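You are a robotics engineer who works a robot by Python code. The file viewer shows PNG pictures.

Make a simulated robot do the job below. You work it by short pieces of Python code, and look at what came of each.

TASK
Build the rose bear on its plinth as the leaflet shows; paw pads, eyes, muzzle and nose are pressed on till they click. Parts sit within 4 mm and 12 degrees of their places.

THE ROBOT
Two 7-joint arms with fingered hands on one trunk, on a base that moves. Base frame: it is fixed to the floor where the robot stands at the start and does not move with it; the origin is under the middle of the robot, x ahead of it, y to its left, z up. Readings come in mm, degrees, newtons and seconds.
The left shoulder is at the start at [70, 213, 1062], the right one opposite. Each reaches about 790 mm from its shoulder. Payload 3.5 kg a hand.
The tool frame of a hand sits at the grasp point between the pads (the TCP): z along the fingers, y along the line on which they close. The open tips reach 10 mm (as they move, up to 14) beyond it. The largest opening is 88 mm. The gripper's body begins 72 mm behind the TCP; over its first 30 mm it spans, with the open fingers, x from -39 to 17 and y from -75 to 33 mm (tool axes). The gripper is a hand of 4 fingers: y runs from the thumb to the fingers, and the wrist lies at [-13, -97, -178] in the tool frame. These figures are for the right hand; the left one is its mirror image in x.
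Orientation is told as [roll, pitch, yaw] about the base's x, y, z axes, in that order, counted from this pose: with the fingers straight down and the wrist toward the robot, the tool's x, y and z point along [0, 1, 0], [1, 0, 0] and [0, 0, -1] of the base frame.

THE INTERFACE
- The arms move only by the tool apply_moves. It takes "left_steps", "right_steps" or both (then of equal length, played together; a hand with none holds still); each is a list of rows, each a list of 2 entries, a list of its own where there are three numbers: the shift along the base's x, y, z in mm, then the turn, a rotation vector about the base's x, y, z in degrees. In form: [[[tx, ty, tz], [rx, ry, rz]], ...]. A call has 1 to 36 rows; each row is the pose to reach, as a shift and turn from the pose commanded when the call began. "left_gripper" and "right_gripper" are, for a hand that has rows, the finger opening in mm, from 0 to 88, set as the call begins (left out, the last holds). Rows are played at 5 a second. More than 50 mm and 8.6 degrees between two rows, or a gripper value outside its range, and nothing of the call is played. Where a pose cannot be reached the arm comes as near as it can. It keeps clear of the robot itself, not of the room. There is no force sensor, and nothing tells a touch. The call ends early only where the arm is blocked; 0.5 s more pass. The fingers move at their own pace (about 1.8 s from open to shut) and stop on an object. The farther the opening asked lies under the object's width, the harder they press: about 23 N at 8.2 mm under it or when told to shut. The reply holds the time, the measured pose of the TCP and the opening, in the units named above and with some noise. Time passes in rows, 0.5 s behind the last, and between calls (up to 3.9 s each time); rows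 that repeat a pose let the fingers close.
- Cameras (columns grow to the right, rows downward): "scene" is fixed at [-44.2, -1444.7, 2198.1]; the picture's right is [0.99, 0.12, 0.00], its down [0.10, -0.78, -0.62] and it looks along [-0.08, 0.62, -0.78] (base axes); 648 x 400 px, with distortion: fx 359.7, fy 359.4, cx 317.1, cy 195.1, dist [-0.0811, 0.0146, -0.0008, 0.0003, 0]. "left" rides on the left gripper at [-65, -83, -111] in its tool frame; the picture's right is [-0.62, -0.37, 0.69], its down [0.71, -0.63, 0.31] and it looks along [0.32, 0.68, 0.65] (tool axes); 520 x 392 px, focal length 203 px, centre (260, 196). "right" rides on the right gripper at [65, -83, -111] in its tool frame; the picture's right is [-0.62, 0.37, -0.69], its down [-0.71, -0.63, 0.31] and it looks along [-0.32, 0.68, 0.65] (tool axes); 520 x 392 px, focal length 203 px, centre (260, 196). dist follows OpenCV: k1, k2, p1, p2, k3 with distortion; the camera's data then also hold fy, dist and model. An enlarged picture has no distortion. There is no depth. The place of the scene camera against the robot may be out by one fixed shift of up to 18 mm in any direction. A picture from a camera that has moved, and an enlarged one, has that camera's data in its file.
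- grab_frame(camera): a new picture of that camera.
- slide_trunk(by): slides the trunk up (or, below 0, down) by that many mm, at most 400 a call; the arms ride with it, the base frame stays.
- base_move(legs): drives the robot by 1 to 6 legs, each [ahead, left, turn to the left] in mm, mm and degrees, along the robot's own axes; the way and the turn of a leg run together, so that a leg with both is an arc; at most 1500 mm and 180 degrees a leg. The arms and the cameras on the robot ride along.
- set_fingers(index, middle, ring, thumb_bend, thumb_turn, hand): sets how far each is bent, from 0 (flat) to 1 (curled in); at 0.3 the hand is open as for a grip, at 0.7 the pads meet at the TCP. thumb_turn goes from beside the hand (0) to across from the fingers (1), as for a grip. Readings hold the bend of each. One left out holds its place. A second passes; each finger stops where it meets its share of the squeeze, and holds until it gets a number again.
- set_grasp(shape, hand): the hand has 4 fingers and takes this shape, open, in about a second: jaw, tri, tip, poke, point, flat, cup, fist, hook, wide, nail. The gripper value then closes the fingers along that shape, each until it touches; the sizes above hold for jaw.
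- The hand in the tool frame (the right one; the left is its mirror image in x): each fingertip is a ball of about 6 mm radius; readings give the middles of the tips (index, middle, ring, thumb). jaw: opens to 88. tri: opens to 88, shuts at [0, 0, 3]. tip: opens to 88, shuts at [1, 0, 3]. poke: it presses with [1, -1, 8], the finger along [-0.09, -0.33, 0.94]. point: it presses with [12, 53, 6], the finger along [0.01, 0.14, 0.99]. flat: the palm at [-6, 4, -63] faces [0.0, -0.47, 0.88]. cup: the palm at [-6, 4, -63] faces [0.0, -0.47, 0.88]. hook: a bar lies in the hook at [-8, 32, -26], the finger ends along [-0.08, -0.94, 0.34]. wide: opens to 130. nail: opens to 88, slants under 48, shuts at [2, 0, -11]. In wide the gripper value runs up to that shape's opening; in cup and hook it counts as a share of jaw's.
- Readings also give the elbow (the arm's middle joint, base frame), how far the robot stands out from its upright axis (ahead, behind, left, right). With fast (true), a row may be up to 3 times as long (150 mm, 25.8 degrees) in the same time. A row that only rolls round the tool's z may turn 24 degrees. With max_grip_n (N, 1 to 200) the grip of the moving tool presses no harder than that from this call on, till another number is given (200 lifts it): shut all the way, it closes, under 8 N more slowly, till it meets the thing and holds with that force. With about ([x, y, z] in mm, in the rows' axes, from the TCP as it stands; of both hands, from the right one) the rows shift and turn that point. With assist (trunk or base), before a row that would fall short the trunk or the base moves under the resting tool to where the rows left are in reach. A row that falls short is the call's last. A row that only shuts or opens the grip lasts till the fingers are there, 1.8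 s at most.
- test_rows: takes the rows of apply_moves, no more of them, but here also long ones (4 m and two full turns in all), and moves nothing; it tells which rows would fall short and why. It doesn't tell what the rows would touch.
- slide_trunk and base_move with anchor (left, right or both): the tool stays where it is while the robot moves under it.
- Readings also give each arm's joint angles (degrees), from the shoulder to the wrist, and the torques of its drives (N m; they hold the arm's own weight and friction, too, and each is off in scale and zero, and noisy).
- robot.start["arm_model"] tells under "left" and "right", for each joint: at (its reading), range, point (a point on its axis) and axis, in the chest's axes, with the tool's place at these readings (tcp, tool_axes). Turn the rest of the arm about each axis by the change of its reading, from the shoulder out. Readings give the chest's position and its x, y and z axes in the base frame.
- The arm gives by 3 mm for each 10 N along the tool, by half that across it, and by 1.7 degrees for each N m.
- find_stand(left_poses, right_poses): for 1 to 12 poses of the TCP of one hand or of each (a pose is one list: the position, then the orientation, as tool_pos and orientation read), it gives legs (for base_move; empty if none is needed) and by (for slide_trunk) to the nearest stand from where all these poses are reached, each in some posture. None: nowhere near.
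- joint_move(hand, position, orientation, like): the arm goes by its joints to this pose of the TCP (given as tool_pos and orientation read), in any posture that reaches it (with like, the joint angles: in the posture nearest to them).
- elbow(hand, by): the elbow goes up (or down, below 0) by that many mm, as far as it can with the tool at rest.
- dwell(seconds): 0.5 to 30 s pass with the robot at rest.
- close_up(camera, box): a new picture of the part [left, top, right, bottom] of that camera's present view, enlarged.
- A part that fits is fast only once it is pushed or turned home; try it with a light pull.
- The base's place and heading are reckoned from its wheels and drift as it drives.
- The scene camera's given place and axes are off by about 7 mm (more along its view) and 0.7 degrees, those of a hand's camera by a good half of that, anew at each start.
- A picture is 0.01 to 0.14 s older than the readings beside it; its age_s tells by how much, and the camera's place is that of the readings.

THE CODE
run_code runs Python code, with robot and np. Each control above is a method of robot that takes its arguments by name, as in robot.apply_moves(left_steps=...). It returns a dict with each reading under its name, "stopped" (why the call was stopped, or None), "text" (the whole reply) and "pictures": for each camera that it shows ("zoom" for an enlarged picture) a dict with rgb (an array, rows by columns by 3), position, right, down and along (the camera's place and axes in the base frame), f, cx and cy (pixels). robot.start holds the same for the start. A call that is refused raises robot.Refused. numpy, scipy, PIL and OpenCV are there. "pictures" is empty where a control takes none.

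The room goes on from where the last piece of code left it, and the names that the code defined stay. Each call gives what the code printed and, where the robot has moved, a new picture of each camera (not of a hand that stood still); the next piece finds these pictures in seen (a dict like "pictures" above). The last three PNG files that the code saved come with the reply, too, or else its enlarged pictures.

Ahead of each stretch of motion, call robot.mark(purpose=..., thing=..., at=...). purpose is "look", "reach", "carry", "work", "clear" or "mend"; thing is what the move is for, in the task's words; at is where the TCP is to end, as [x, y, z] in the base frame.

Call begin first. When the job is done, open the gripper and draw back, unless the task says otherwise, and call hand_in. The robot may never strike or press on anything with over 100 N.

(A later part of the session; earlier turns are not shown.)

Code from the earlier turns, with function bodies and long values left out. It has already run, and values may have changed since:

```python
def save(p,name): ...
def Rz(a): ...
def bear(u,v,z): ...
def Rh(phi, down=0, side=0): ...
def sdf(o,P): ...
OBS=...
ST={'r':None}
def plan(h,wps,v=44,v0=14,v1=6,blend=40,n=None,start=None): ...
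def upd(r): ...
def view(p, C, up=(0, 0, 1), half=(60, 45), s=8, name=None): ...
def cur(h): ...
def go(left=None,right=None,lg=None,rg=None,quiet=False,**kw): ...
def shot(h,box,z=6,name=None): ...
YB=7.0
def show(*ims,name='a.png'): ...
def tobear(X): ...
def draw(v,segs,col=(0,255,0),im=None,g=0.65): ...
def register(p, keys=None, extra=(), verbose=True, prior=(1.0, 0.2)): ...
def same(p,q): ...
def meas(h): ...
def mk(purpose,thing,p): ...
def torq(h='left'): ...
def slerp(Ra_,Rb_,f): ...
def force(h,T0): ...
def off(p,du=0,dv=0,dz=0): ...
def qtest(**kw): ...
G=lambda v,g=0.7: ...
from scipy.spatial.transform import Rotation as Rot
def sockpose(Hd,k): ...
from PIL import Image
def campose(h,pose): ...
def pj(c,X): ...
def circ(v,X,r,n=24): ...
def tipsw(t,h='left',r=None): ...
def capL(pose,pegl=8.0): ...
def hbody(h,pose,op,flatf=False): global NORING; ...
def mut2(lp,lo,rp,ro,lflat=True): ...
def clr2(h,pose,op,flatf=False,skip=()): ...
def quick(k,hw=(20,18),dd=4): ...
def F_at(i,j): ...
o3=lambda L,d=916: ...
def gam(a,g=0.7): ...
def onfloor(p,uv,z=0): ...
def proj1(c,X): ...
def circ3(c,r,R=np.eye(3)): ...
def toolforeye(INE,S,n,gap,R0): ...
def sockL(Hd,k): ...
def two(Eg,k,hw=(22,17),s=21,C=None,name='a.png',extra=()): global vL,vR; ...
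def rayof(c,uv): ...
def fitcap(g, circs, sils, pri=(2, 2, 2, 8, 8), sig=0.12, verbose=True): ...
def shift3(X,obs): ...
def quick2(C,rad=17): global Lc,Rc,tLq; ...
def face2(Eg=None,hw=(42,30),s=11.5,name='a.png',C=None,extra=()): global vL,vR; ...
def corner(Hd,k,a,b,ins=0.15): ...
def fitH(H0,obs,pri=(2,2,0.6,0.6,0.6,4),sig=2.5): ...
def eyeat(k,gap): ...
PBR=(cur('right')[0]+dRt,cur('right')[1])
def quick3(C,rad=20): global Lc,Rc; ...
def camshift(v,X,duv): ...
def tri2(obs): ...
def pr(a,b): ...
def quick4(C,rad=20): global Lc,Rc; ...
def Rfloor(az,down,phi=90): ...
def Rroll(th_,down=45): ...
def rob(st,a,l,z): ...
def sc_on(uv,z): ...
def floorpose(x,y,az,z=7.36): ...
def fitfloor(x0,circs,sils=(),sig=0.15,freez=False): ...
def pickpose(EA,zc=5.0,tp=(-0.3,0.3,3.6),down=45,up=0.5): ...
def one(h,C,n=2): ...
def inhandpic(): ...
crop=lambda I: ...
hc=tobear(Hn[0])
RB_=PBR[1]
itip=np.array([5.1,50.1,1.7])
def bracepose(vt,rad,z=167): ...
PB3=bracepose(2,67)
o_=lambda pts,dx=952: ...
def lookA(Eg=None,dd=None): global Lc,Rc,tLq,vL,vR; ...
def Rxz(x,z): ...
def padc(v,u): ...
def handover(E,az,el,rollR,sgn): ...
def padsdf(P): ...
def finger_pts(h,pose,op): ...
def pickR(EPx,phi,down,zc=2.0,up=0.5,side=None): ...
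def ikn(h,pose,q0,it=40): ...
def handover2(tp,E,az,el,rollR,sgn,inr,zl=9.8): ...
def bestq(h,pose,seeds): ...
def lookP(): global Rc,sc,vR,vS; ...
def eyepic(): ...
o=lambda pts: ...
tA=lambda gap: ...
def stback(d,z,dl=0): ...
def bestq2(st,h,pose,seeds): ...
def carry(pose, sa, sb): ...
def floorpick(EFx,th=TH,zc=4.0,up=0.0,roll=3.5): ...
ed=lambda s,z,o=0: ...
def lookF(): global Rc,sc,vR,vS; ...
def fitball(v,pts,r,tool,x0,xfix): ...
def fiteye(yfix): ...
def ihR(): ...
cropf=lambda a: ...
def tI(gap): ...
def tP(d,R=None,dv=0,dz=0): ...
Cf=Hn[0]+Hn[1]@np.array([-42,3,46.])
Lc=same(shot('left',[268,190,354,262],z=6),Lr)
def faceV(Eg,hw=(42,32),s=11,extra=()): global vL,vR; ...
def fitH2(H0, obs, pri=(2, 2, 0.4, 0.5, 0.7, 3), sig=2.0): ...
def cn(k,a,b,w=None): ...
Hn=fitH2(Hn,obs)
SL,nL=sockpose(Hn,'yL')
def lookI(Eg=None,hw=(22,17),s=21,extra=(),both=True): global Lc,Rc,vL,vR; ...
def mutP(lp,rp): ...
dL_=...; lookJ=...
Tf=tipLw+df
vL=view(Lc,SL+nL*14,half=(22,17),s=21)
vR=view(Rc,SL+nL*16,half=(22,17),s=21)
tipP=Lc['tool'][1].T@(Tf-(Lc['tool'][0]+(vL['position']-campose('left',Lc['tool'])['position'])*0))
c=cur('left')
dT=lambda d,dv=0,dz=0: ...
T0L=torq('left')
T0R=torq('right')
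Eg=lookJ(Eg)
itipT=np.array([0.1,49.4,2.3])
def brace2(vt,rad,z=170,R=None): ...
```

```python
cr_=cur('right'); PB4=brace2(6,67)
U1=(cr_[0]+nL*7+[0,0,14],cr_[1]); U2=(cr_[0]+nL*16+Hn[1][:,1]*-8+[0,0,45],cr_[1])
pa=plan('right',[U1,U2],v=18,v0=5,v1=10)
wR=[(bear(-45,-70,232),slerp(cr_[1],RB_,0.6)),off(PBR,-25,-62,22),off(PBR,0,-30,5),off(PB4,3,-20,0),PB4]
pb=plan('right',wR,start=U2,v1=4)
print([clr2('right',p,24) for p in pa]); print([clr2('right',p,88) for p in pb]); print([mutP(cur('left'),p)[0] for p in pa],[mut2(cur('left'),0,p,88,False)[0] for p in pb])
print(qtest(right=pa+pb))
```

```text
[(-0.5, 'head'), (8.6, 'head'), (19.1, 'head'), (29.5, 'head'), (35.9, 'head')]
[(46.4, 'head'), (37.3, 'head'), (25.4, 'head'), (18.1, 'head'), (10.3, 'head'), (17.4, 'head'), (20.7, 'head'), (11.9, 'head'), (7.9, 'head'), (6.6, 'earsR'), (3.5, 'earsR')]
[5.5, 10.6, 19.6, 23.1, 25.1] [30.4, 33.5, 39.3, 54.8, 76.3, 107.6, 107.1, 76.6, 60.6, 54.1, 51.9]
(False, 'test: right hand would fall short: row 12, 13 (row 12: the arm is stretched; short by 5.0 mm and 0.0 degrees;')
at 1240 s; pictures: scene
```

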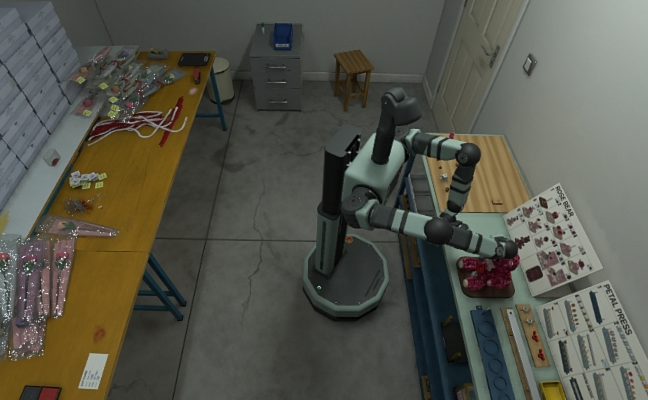

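```python
print(OBS['earsR'][0],np.round(tobear(OBS['earsR'][1])),OBS['earsR'][2])
tilt=lambda p,a:(p[0],Rot.from_rotvec(Rz(-20)@np.array([0,-np.radians(a),0])).as_matrix()@p[1])
PB4=brace2(6,67)
wR=[(bear(-45,-70,232),slerp(cr_[1],RB_,0.6)),tilt(off(PBR,-25,-60,22),4),tilt(off(PBR,0,-28,5),5),tilt(off(PB4,3,-18,0),2),PB4]
pb=plan('right',wR,start=U2,v1=4)
print([clr2('right',p,88) for p in pb]); print(qtest(right=pa+pb))
P,rr=hbody('right',PB4,88); print(np.round(tobear(P[[0,15,16,17,25,26,27,28]])))
```

```text
box [  3. -40. 191.] (6, 6, 4.6)
[(46.4, 'head'), (37.4, 'head'), (25.6, 'head'), (18.4, 'head'), (10.2, 'head'), (16.1, 'head'), (20.0, 'head'), (11.9, 'head'), (8.2, 'head'), (6.4, 'earsR'), (3.5, 'earsR')]
(True, 'test: every row is in reach')
[[ 65.  10. 169.]
 [  2. -68. 170.]
 [ -2. -67. 188.]
 [  4. -55. 203.]
 [ 48. -18. 203.]
 [ 34. -33. 207.]
 [ 57. -29. 206.]
 [ 42. -44. 213.]]
at 1240 s; pictures: scene
```

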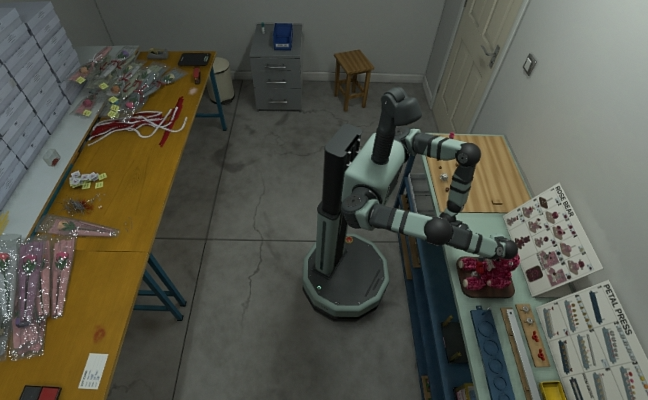

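```python
RB2=tilt((0,Rz(3)@RB_),2)[1]
PB4=brace2(5,67,R=RB2)
wR=[(bear(-45,-70,232),slerp(cr_[1],RB_,0.6)),tilt(off(PBR,-25,-62,22),4),tilt(off(PBR,2,-30,5),6),tilt(off(PB4,3,-18,0),2),PB4]
pb=plan('right',wR,start=U2,v1=4); print([clr2('right',p,88) for p in pb[4:]],[clr2('right',off(PB4,-d),88,skip=('head',)) for d in (5,10,20)])
ok,tx=qtest(right=pa+pb); print(ok,tx)
if ok:
    mk('reach','head (brace for pressing the eye)',PB4[0])
    r=go(right=pa); r=go(right=pb,rg=88,max_grip_n=200)
    print(ST['r']['right_fingertips'])
    Rr=register(shot('right',[225,40,390,392],z=3))
    Rc=same(shot('right',[125,70,300,260],z=4),Rr); save(Rc,'b.png') if 0 else None
    tipsR=tipsw(Rc['tool'],'right'); print(np.round(tobear(tipsR[0]),1))
    seg=capL(Eg)+sockL(Hn,'yL')+sockL(Hn,'m')+capL(eyeat('yR',0.85))
    show(gam(Rc['rgb']),draw(Rc,seg+circ(Rc,tipsR[0],5.7)))
```

```text
[(10.4, 'head'), (17.4, 'head'), (21.9, 'head'), (12.8, 'head'), (8.2, 'head'), (6.6, 'head'), (5.9, 'head')] [(6.1, 'earsR'), (6.1, 'earsR'), (5.2, 'earsR')]
True test: every row is in reach
t 1241.3 right [ 587.48 -677.16 1023.8 ] [-20.9, -0.1, 91.5] err [-0.81  0.9  -1.01] [0.08 0.24 0.29] open 21.7 q [124, 10, 33, 70, -14, -51, -101] chest 1144.5
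t 1244.4 right [ 689.15 -714.38  968.8 ] [-13.9, -0.4, 55.4] err [-0.7  -0.14 -0.33] [-0.04  0.08  0.08] open 85.3 q [105, -3, 34, 34, -1, -48, -78] chest 1144.4
[[0.4, 47.6, 2.4], [-7.0, -3.4, -38.7], [-21.6, -5.6, -47.2], [0.0, -49.9, 1.3]]
reg right 266 d [-0.6   0.71 -0.13  0.04  0.06  0.07] rms 0.05 true-cmd [-1.66  1.03  0.42] [0.03 0.13 0.17]
[ 65.4   5.  171. ]
at 1244 s; pictures: scene, right, a.png
```

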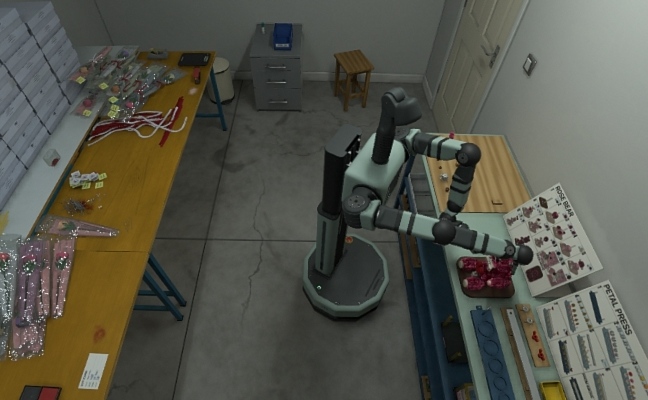

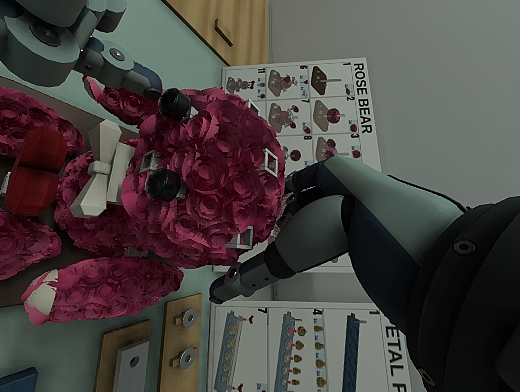

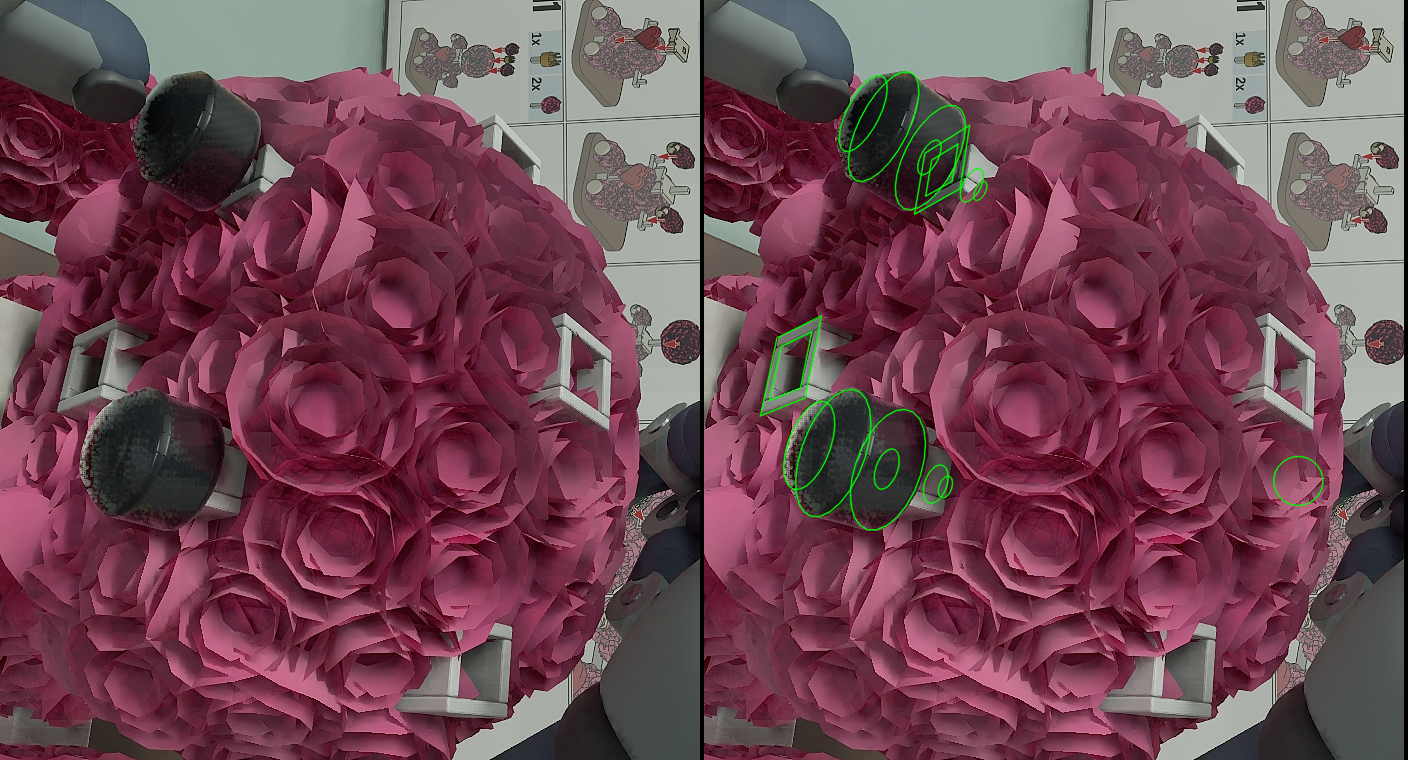

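```python
cL=cur('left'); cR=cur('right'); n_=nL.copy(); lat=np.zeros(3)
T0L=torq('left'); T0R=torq('right'); AB=[0,0]
def press(a,b,n=3,lead=0.0):
    global AB
    fs=np.linspace(0,1,n+1)[1:]
    ps=[pr(AB[0]+(a-AB[0])*max(0,(f-lead)/(1-lead)),AB[1]+(b-AB[1])*f) for f in fs]
    go(left=[p[0] for p in ps],right=[p[1] for p in ps],quiet=True); AB=[a,b]
    print(ST['r']['stopped'],'FL',force('left',T0L),'FR',force('right',T0R),ST['r']['left_fingertips'][0],ST['r']['right_fingertips'][0])
def lookQ(Eg,k='yL',C=None,hw=(26,20),s=17,part=None):
    global Rr,Rc,Lc,vR,vL
    Rr=register(shot('right',[225,50,395,180],z=3),verbose=False)
    S_,nn=sockpose(Hn,k); C=S_+nn*9 if C is None else C
    Rc=same(one('right',C,n=1),Rr); Lc=one('left',C,n=1); Lc['position']=Lc['position']+dL_
    vR=view(Rc,C,up=tuple(Hn[1][:,1]),half=hw,s=s); vL=view(Lc,C,half=hw,s=s)
    seg=(part or capL)(Eg)+sockL(Hn,k)
    Image.fromarray(np.vstack([np.hstack([G(vL,0.5),G(vR,0.55)]),np.hstack([draw(vL,seg,g=0.5),draw(vR,seg,g=0.55)])])).save('a.png')
mk('work','eye (press till it clicks)',pr(8,22)[0][0])
press(2.2,11.5,n=5,lead=0.55)
lookQ(Eg)
```

```text
None FL [-0.7  1.7  1. ] FR [-3.3  0.8 -2.5] [-2.1, 0.0, 1.3] [-0.3, 48.9, 1.8]
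at 1246 s; pictures: scene, right, a.png
```

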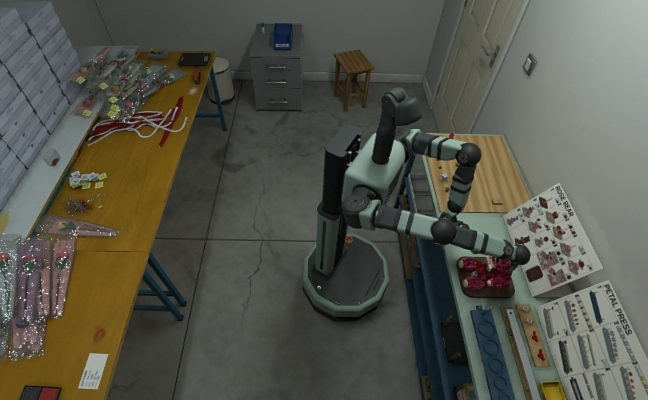

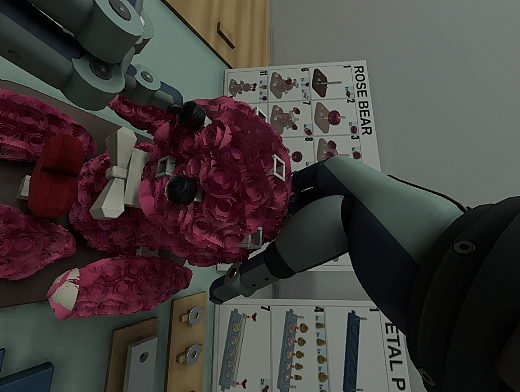

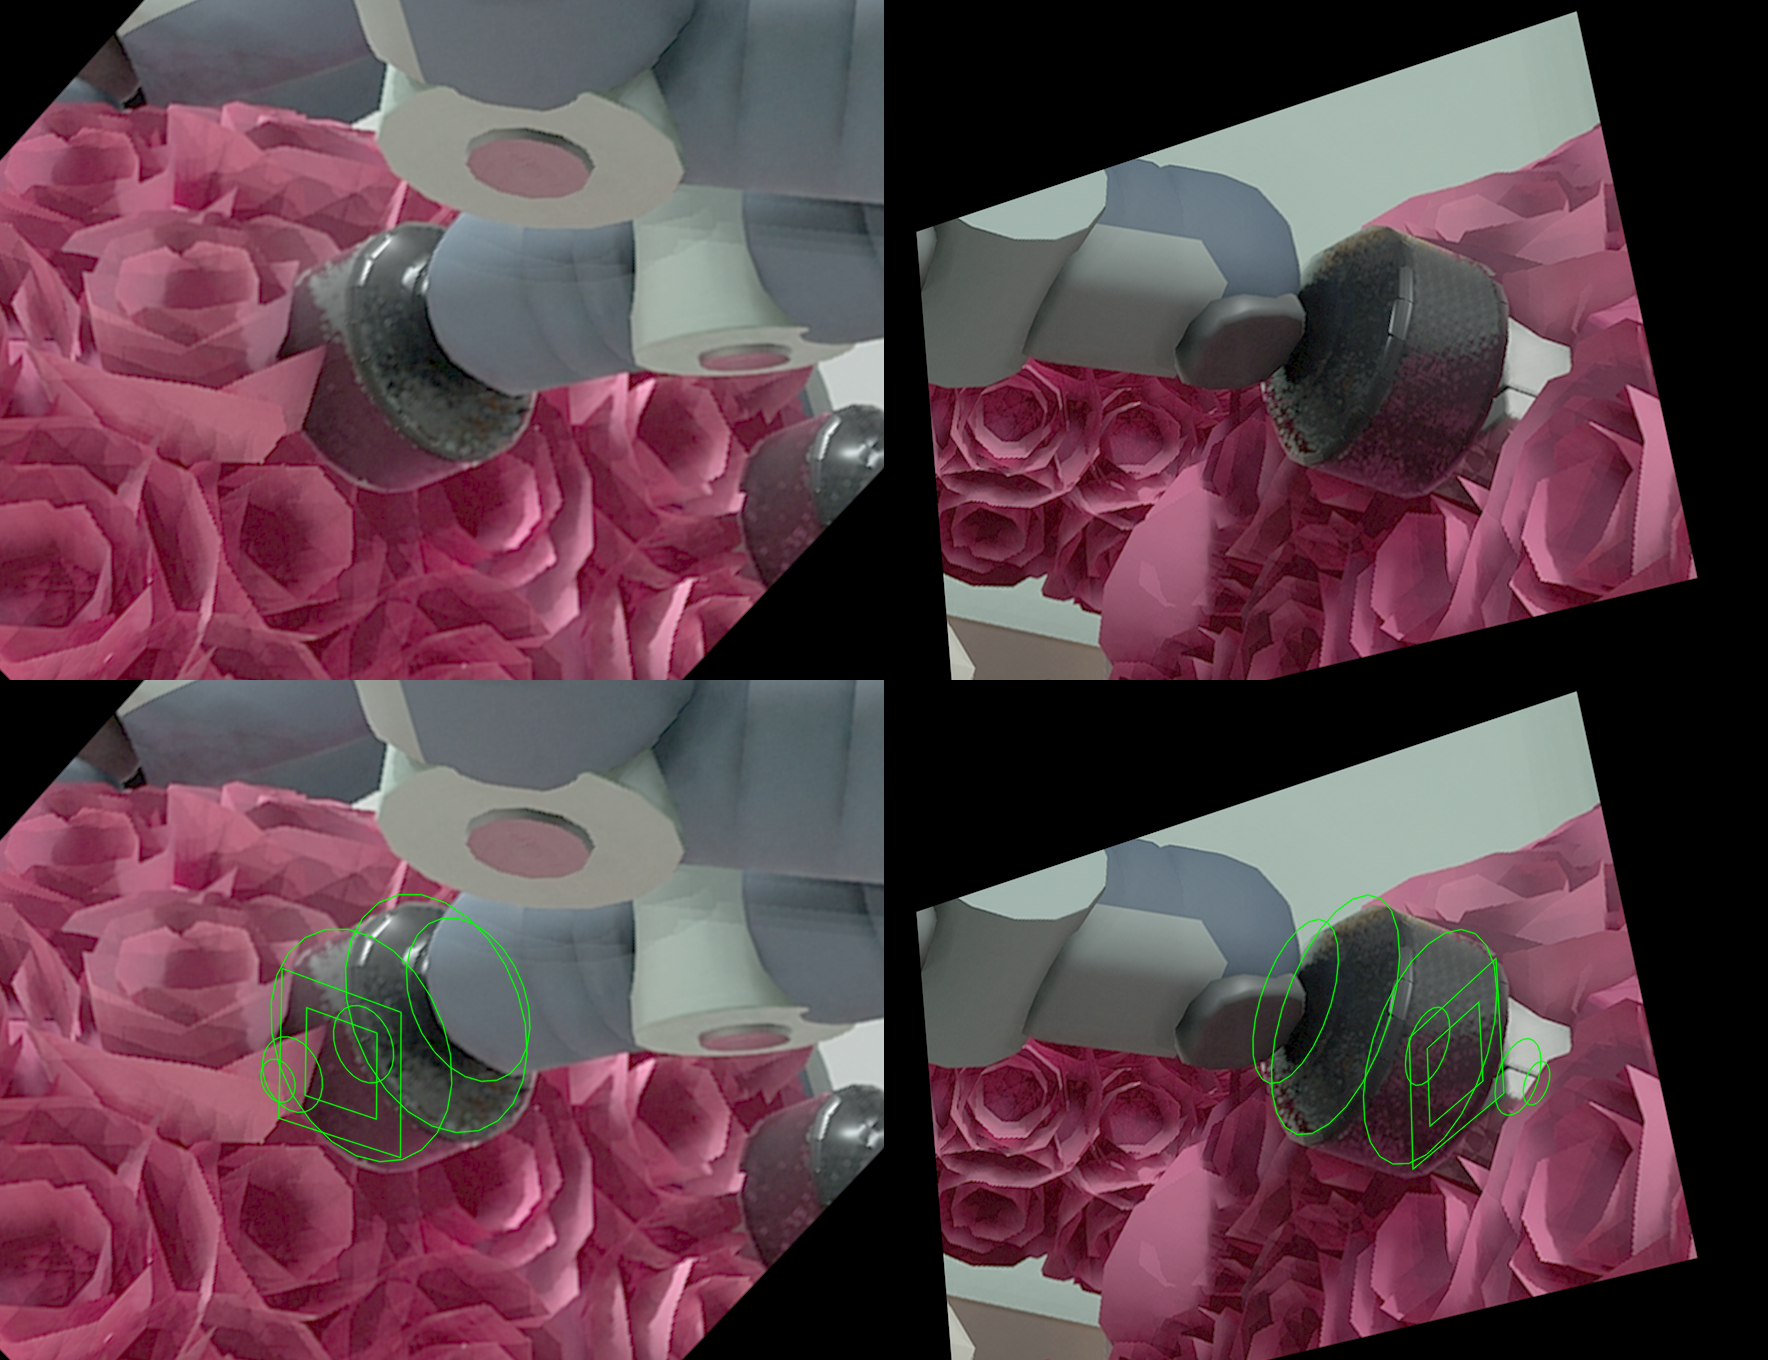

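```python
press(6,16.5,n=3)
lookQ(Eg)
```

```text
None FL [ 5.4 -1.4 -2.7] FR [-1.9  1.2 -6.4] [-2.5, -1.3, 2.2] [-1.1, 50.1, 1.1]
at 1247 s; pictures: scene, right, a.png
```

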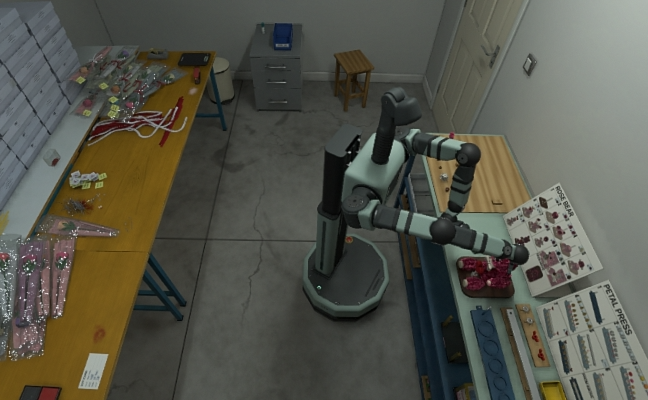

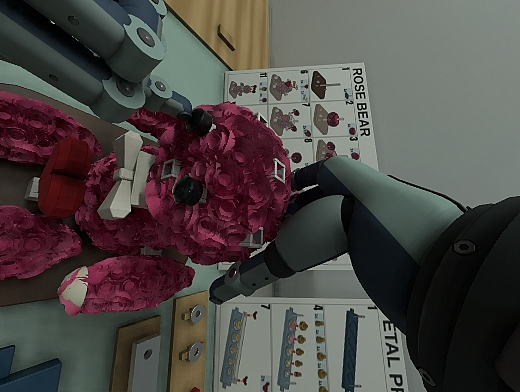

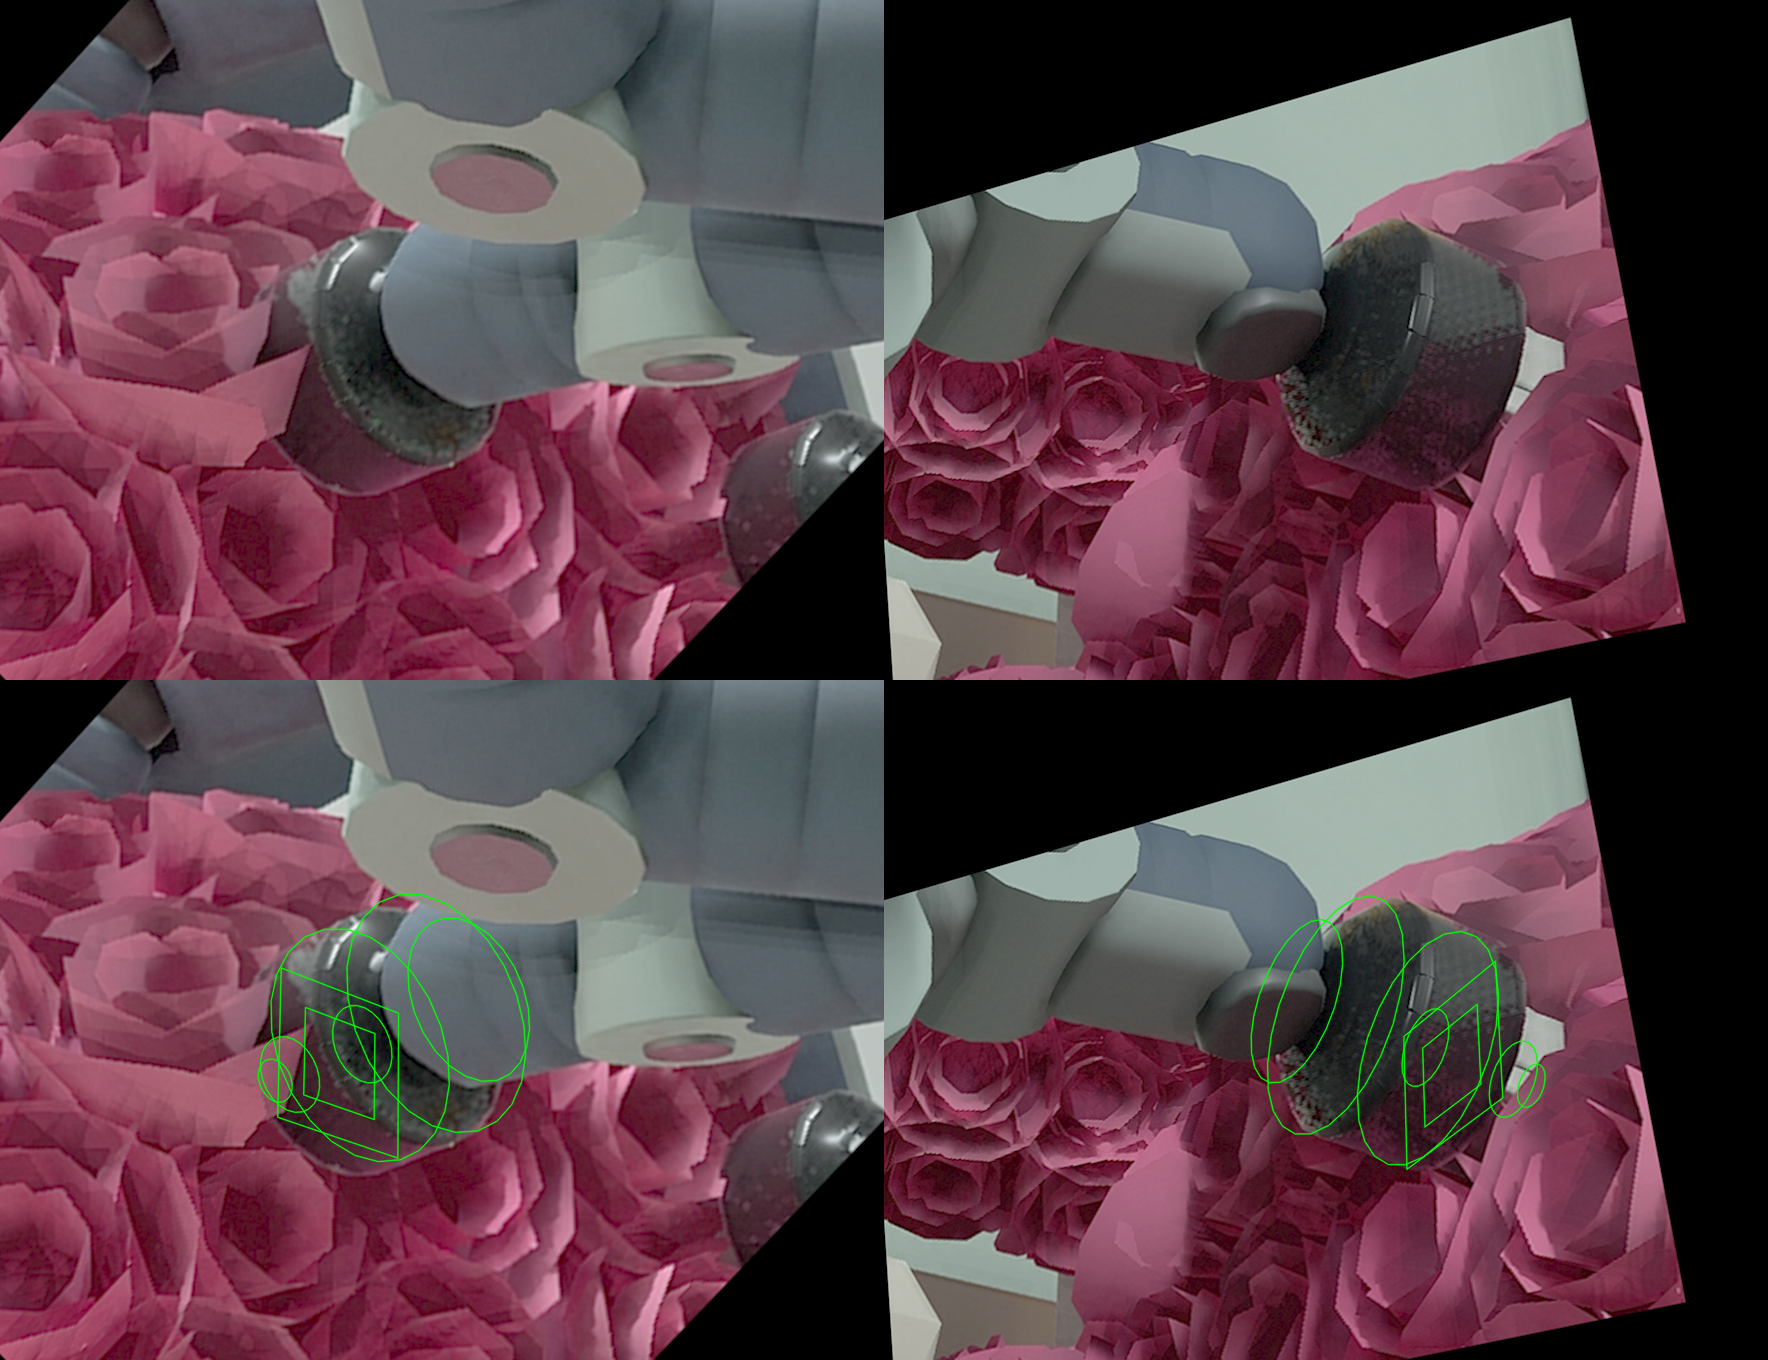

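```python
press(9.5,21.5,n=3)
lookQ(Eg)
```

```text
None FL [10.9 -1.  -1.6] FR [ -5.    2.1 -10.8] [-2.5, -1.3, 2.2] [-1.1, 50.1, 1.1]
at 1249 s; pictures: scene, a.png
```

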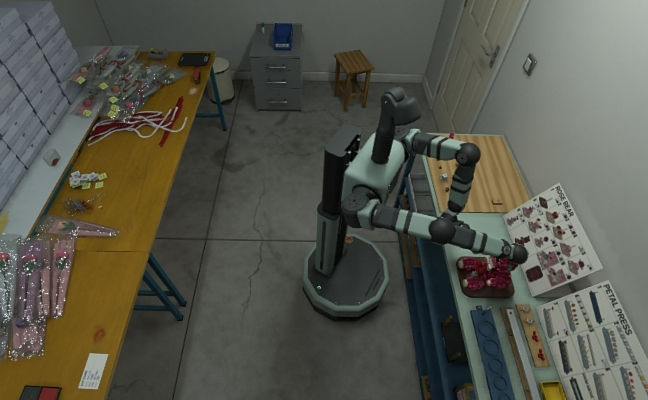

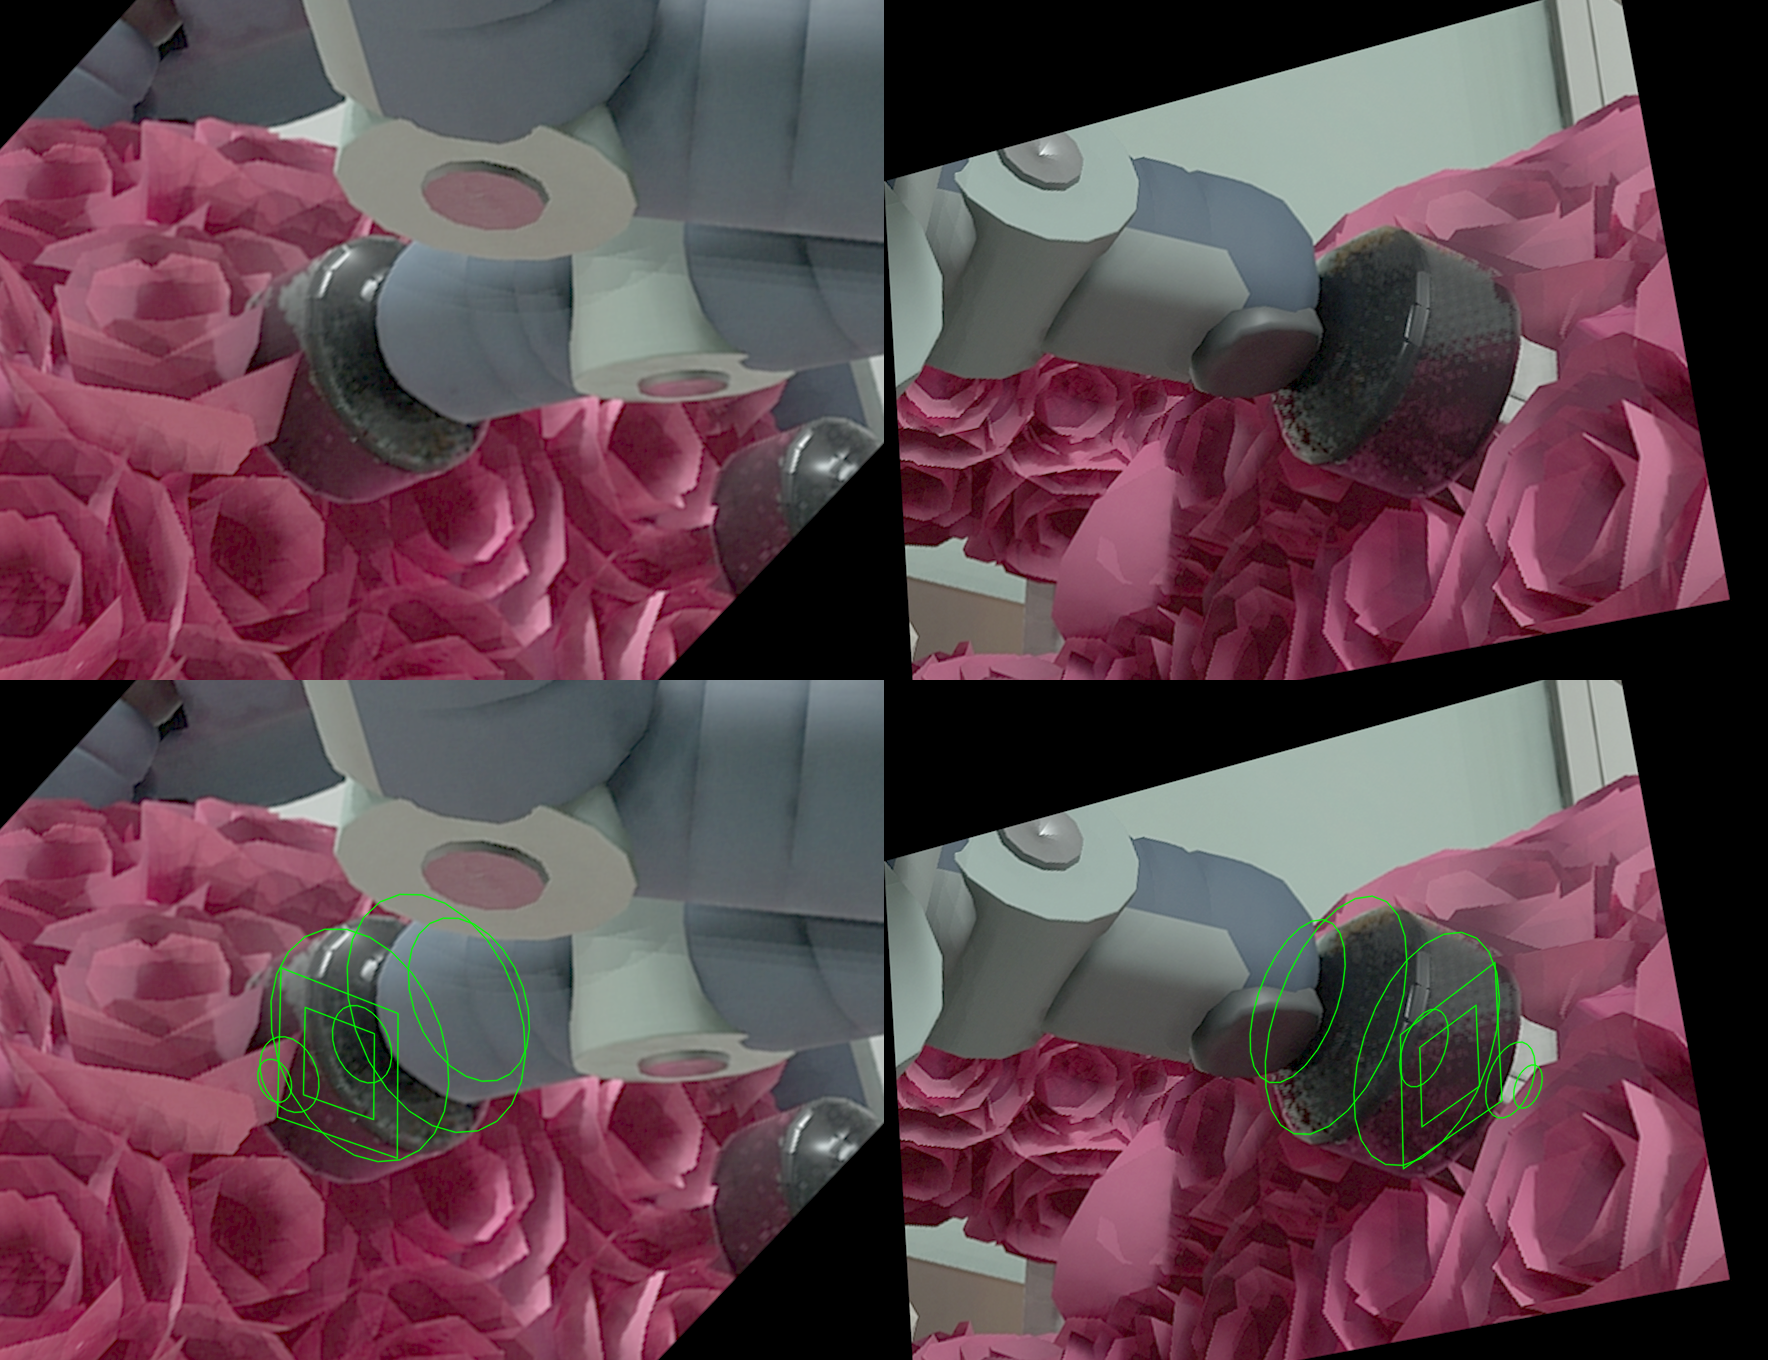

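```python
press(15,28.5,n=4)
lookQ(Eg)
```

```text
None FL [20.7 -2.2 -1.5] FR [-13.3   3.3 -12.7] [-2.3, -0.3, 2.0] [-1.1, 51.4, 0.9]
at 1250 s; pictures: scene, right, a.png
```

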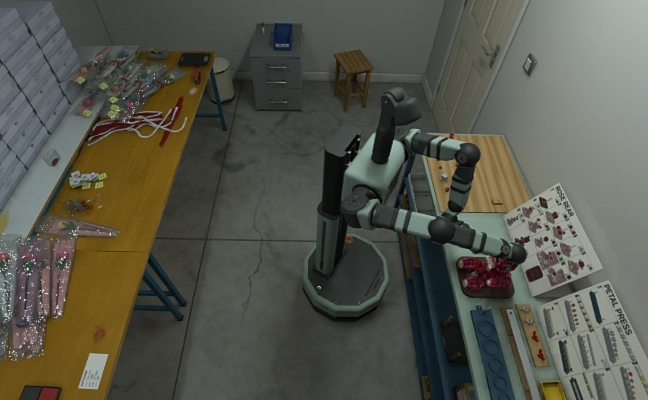

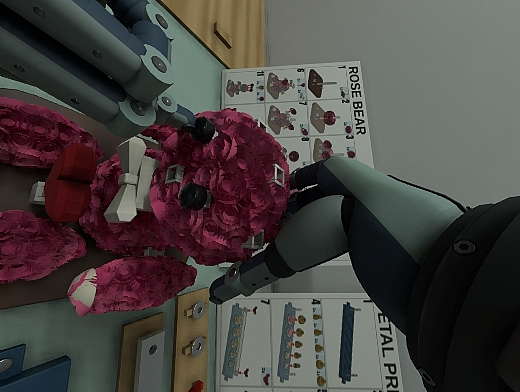

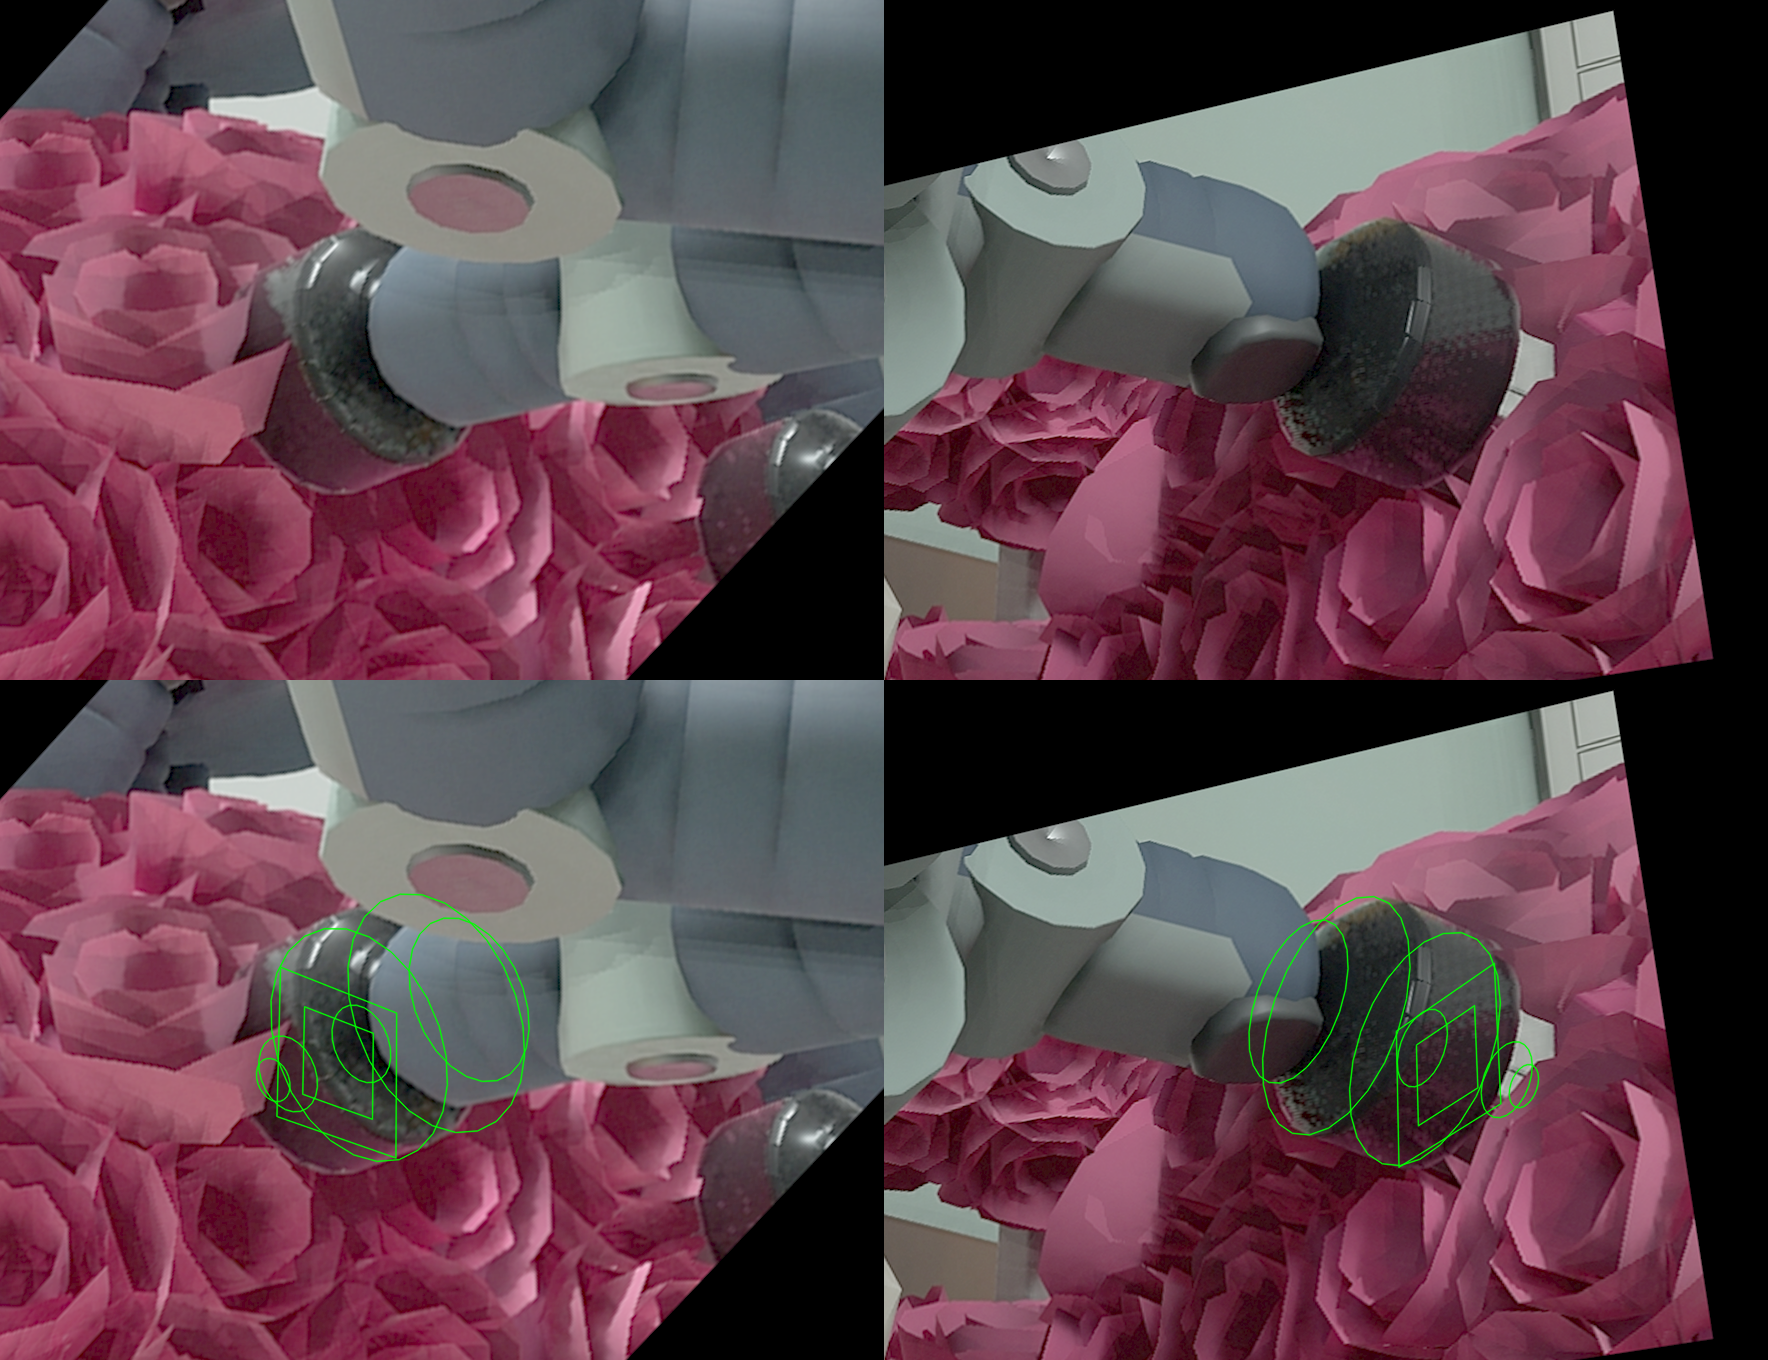

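```python
ps=[pr(a,b) for a,b in ((11,23.5),(7,17.5),(3.5,12),(1,8),(-4,4),(-13,1),(-22,0))]
LT=(ps[-1][0][0],slerp(cL[1],Rh(88,0,0),0.6))
Lr_=[p[0] for p in ps[:5]]+[(ps[5][0][0],slerp(cL[1],LT[1],0.4)),LT]
mk('clear','eye',LT[0])
r=go(left=Lr_,right=[p[1] for p in ps]); AB=[0,0]
r=upd(robot.set_grasp(shape='tip',hand='left')); print(r['left_fingertips'],r['right_fingertips'])
Rr=register(shot('right',[225,40,390,392],z=3)); Lr=register(shot('left',[390,200,520,392],z=3))
Rc=same(shot('right',[128,80,214,205],z=6),Rr); u,v_,_=pj(campose('left',meas('left')),Cf); Lc=same(shot('left',[int(u-45),int(v_-40),int(u+45),int(v_+40)],z=6),Lr)
faceV(eyeat('yL',0.85))
```

```text
t 1252.3 left [ 567.87 -665.51  975.4 ] [89.8, -2.1, -90.6] err [ 0.65 -0.04 -0.49] [-0.1   0.2  -0.12] open 0.2 q [110, 0, 37, 112, -9, 90, -132] chest 1143.3
t 1252.3 right [ 687.15 -714.52  967.5 ] [-13.9, -0.4, 55.5] err [-2.7  -0.27 -1.63] [-0.04  0.08  0.18] open 81.4 q [105, -3, 33, 35, -1, -48, -78] chest 1143.3
[[-0.5, 45.2, 2.9], [7.4, -2.9, -40.1], [20.5, -6.3, -46.1], [0.2, -47.8, 1.5]] [[0.2, 49.1, 1.7], [-7.4, -4.0, -38.5], [-21.6, -5.6, -47.2], [0.0, -49.9, 1.3]]
reg right 281 d [-0.84  0.7  -0.22  0.05  0.05  0.01] rms 0.06 true-cmd [-2.65  1.03 -0.41] [0.05 0.12 0.14]
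reg left 135 d [-0.46  0.29 -1.12  0.14  0.02  0.04] rms 0.07 true-cmd [-0.33  0.72 -1.41] [-0.02  0.18 -0.14]
panel (704, 924, 3)
at 1262 s; pictures: scene, right, left, a.png
```

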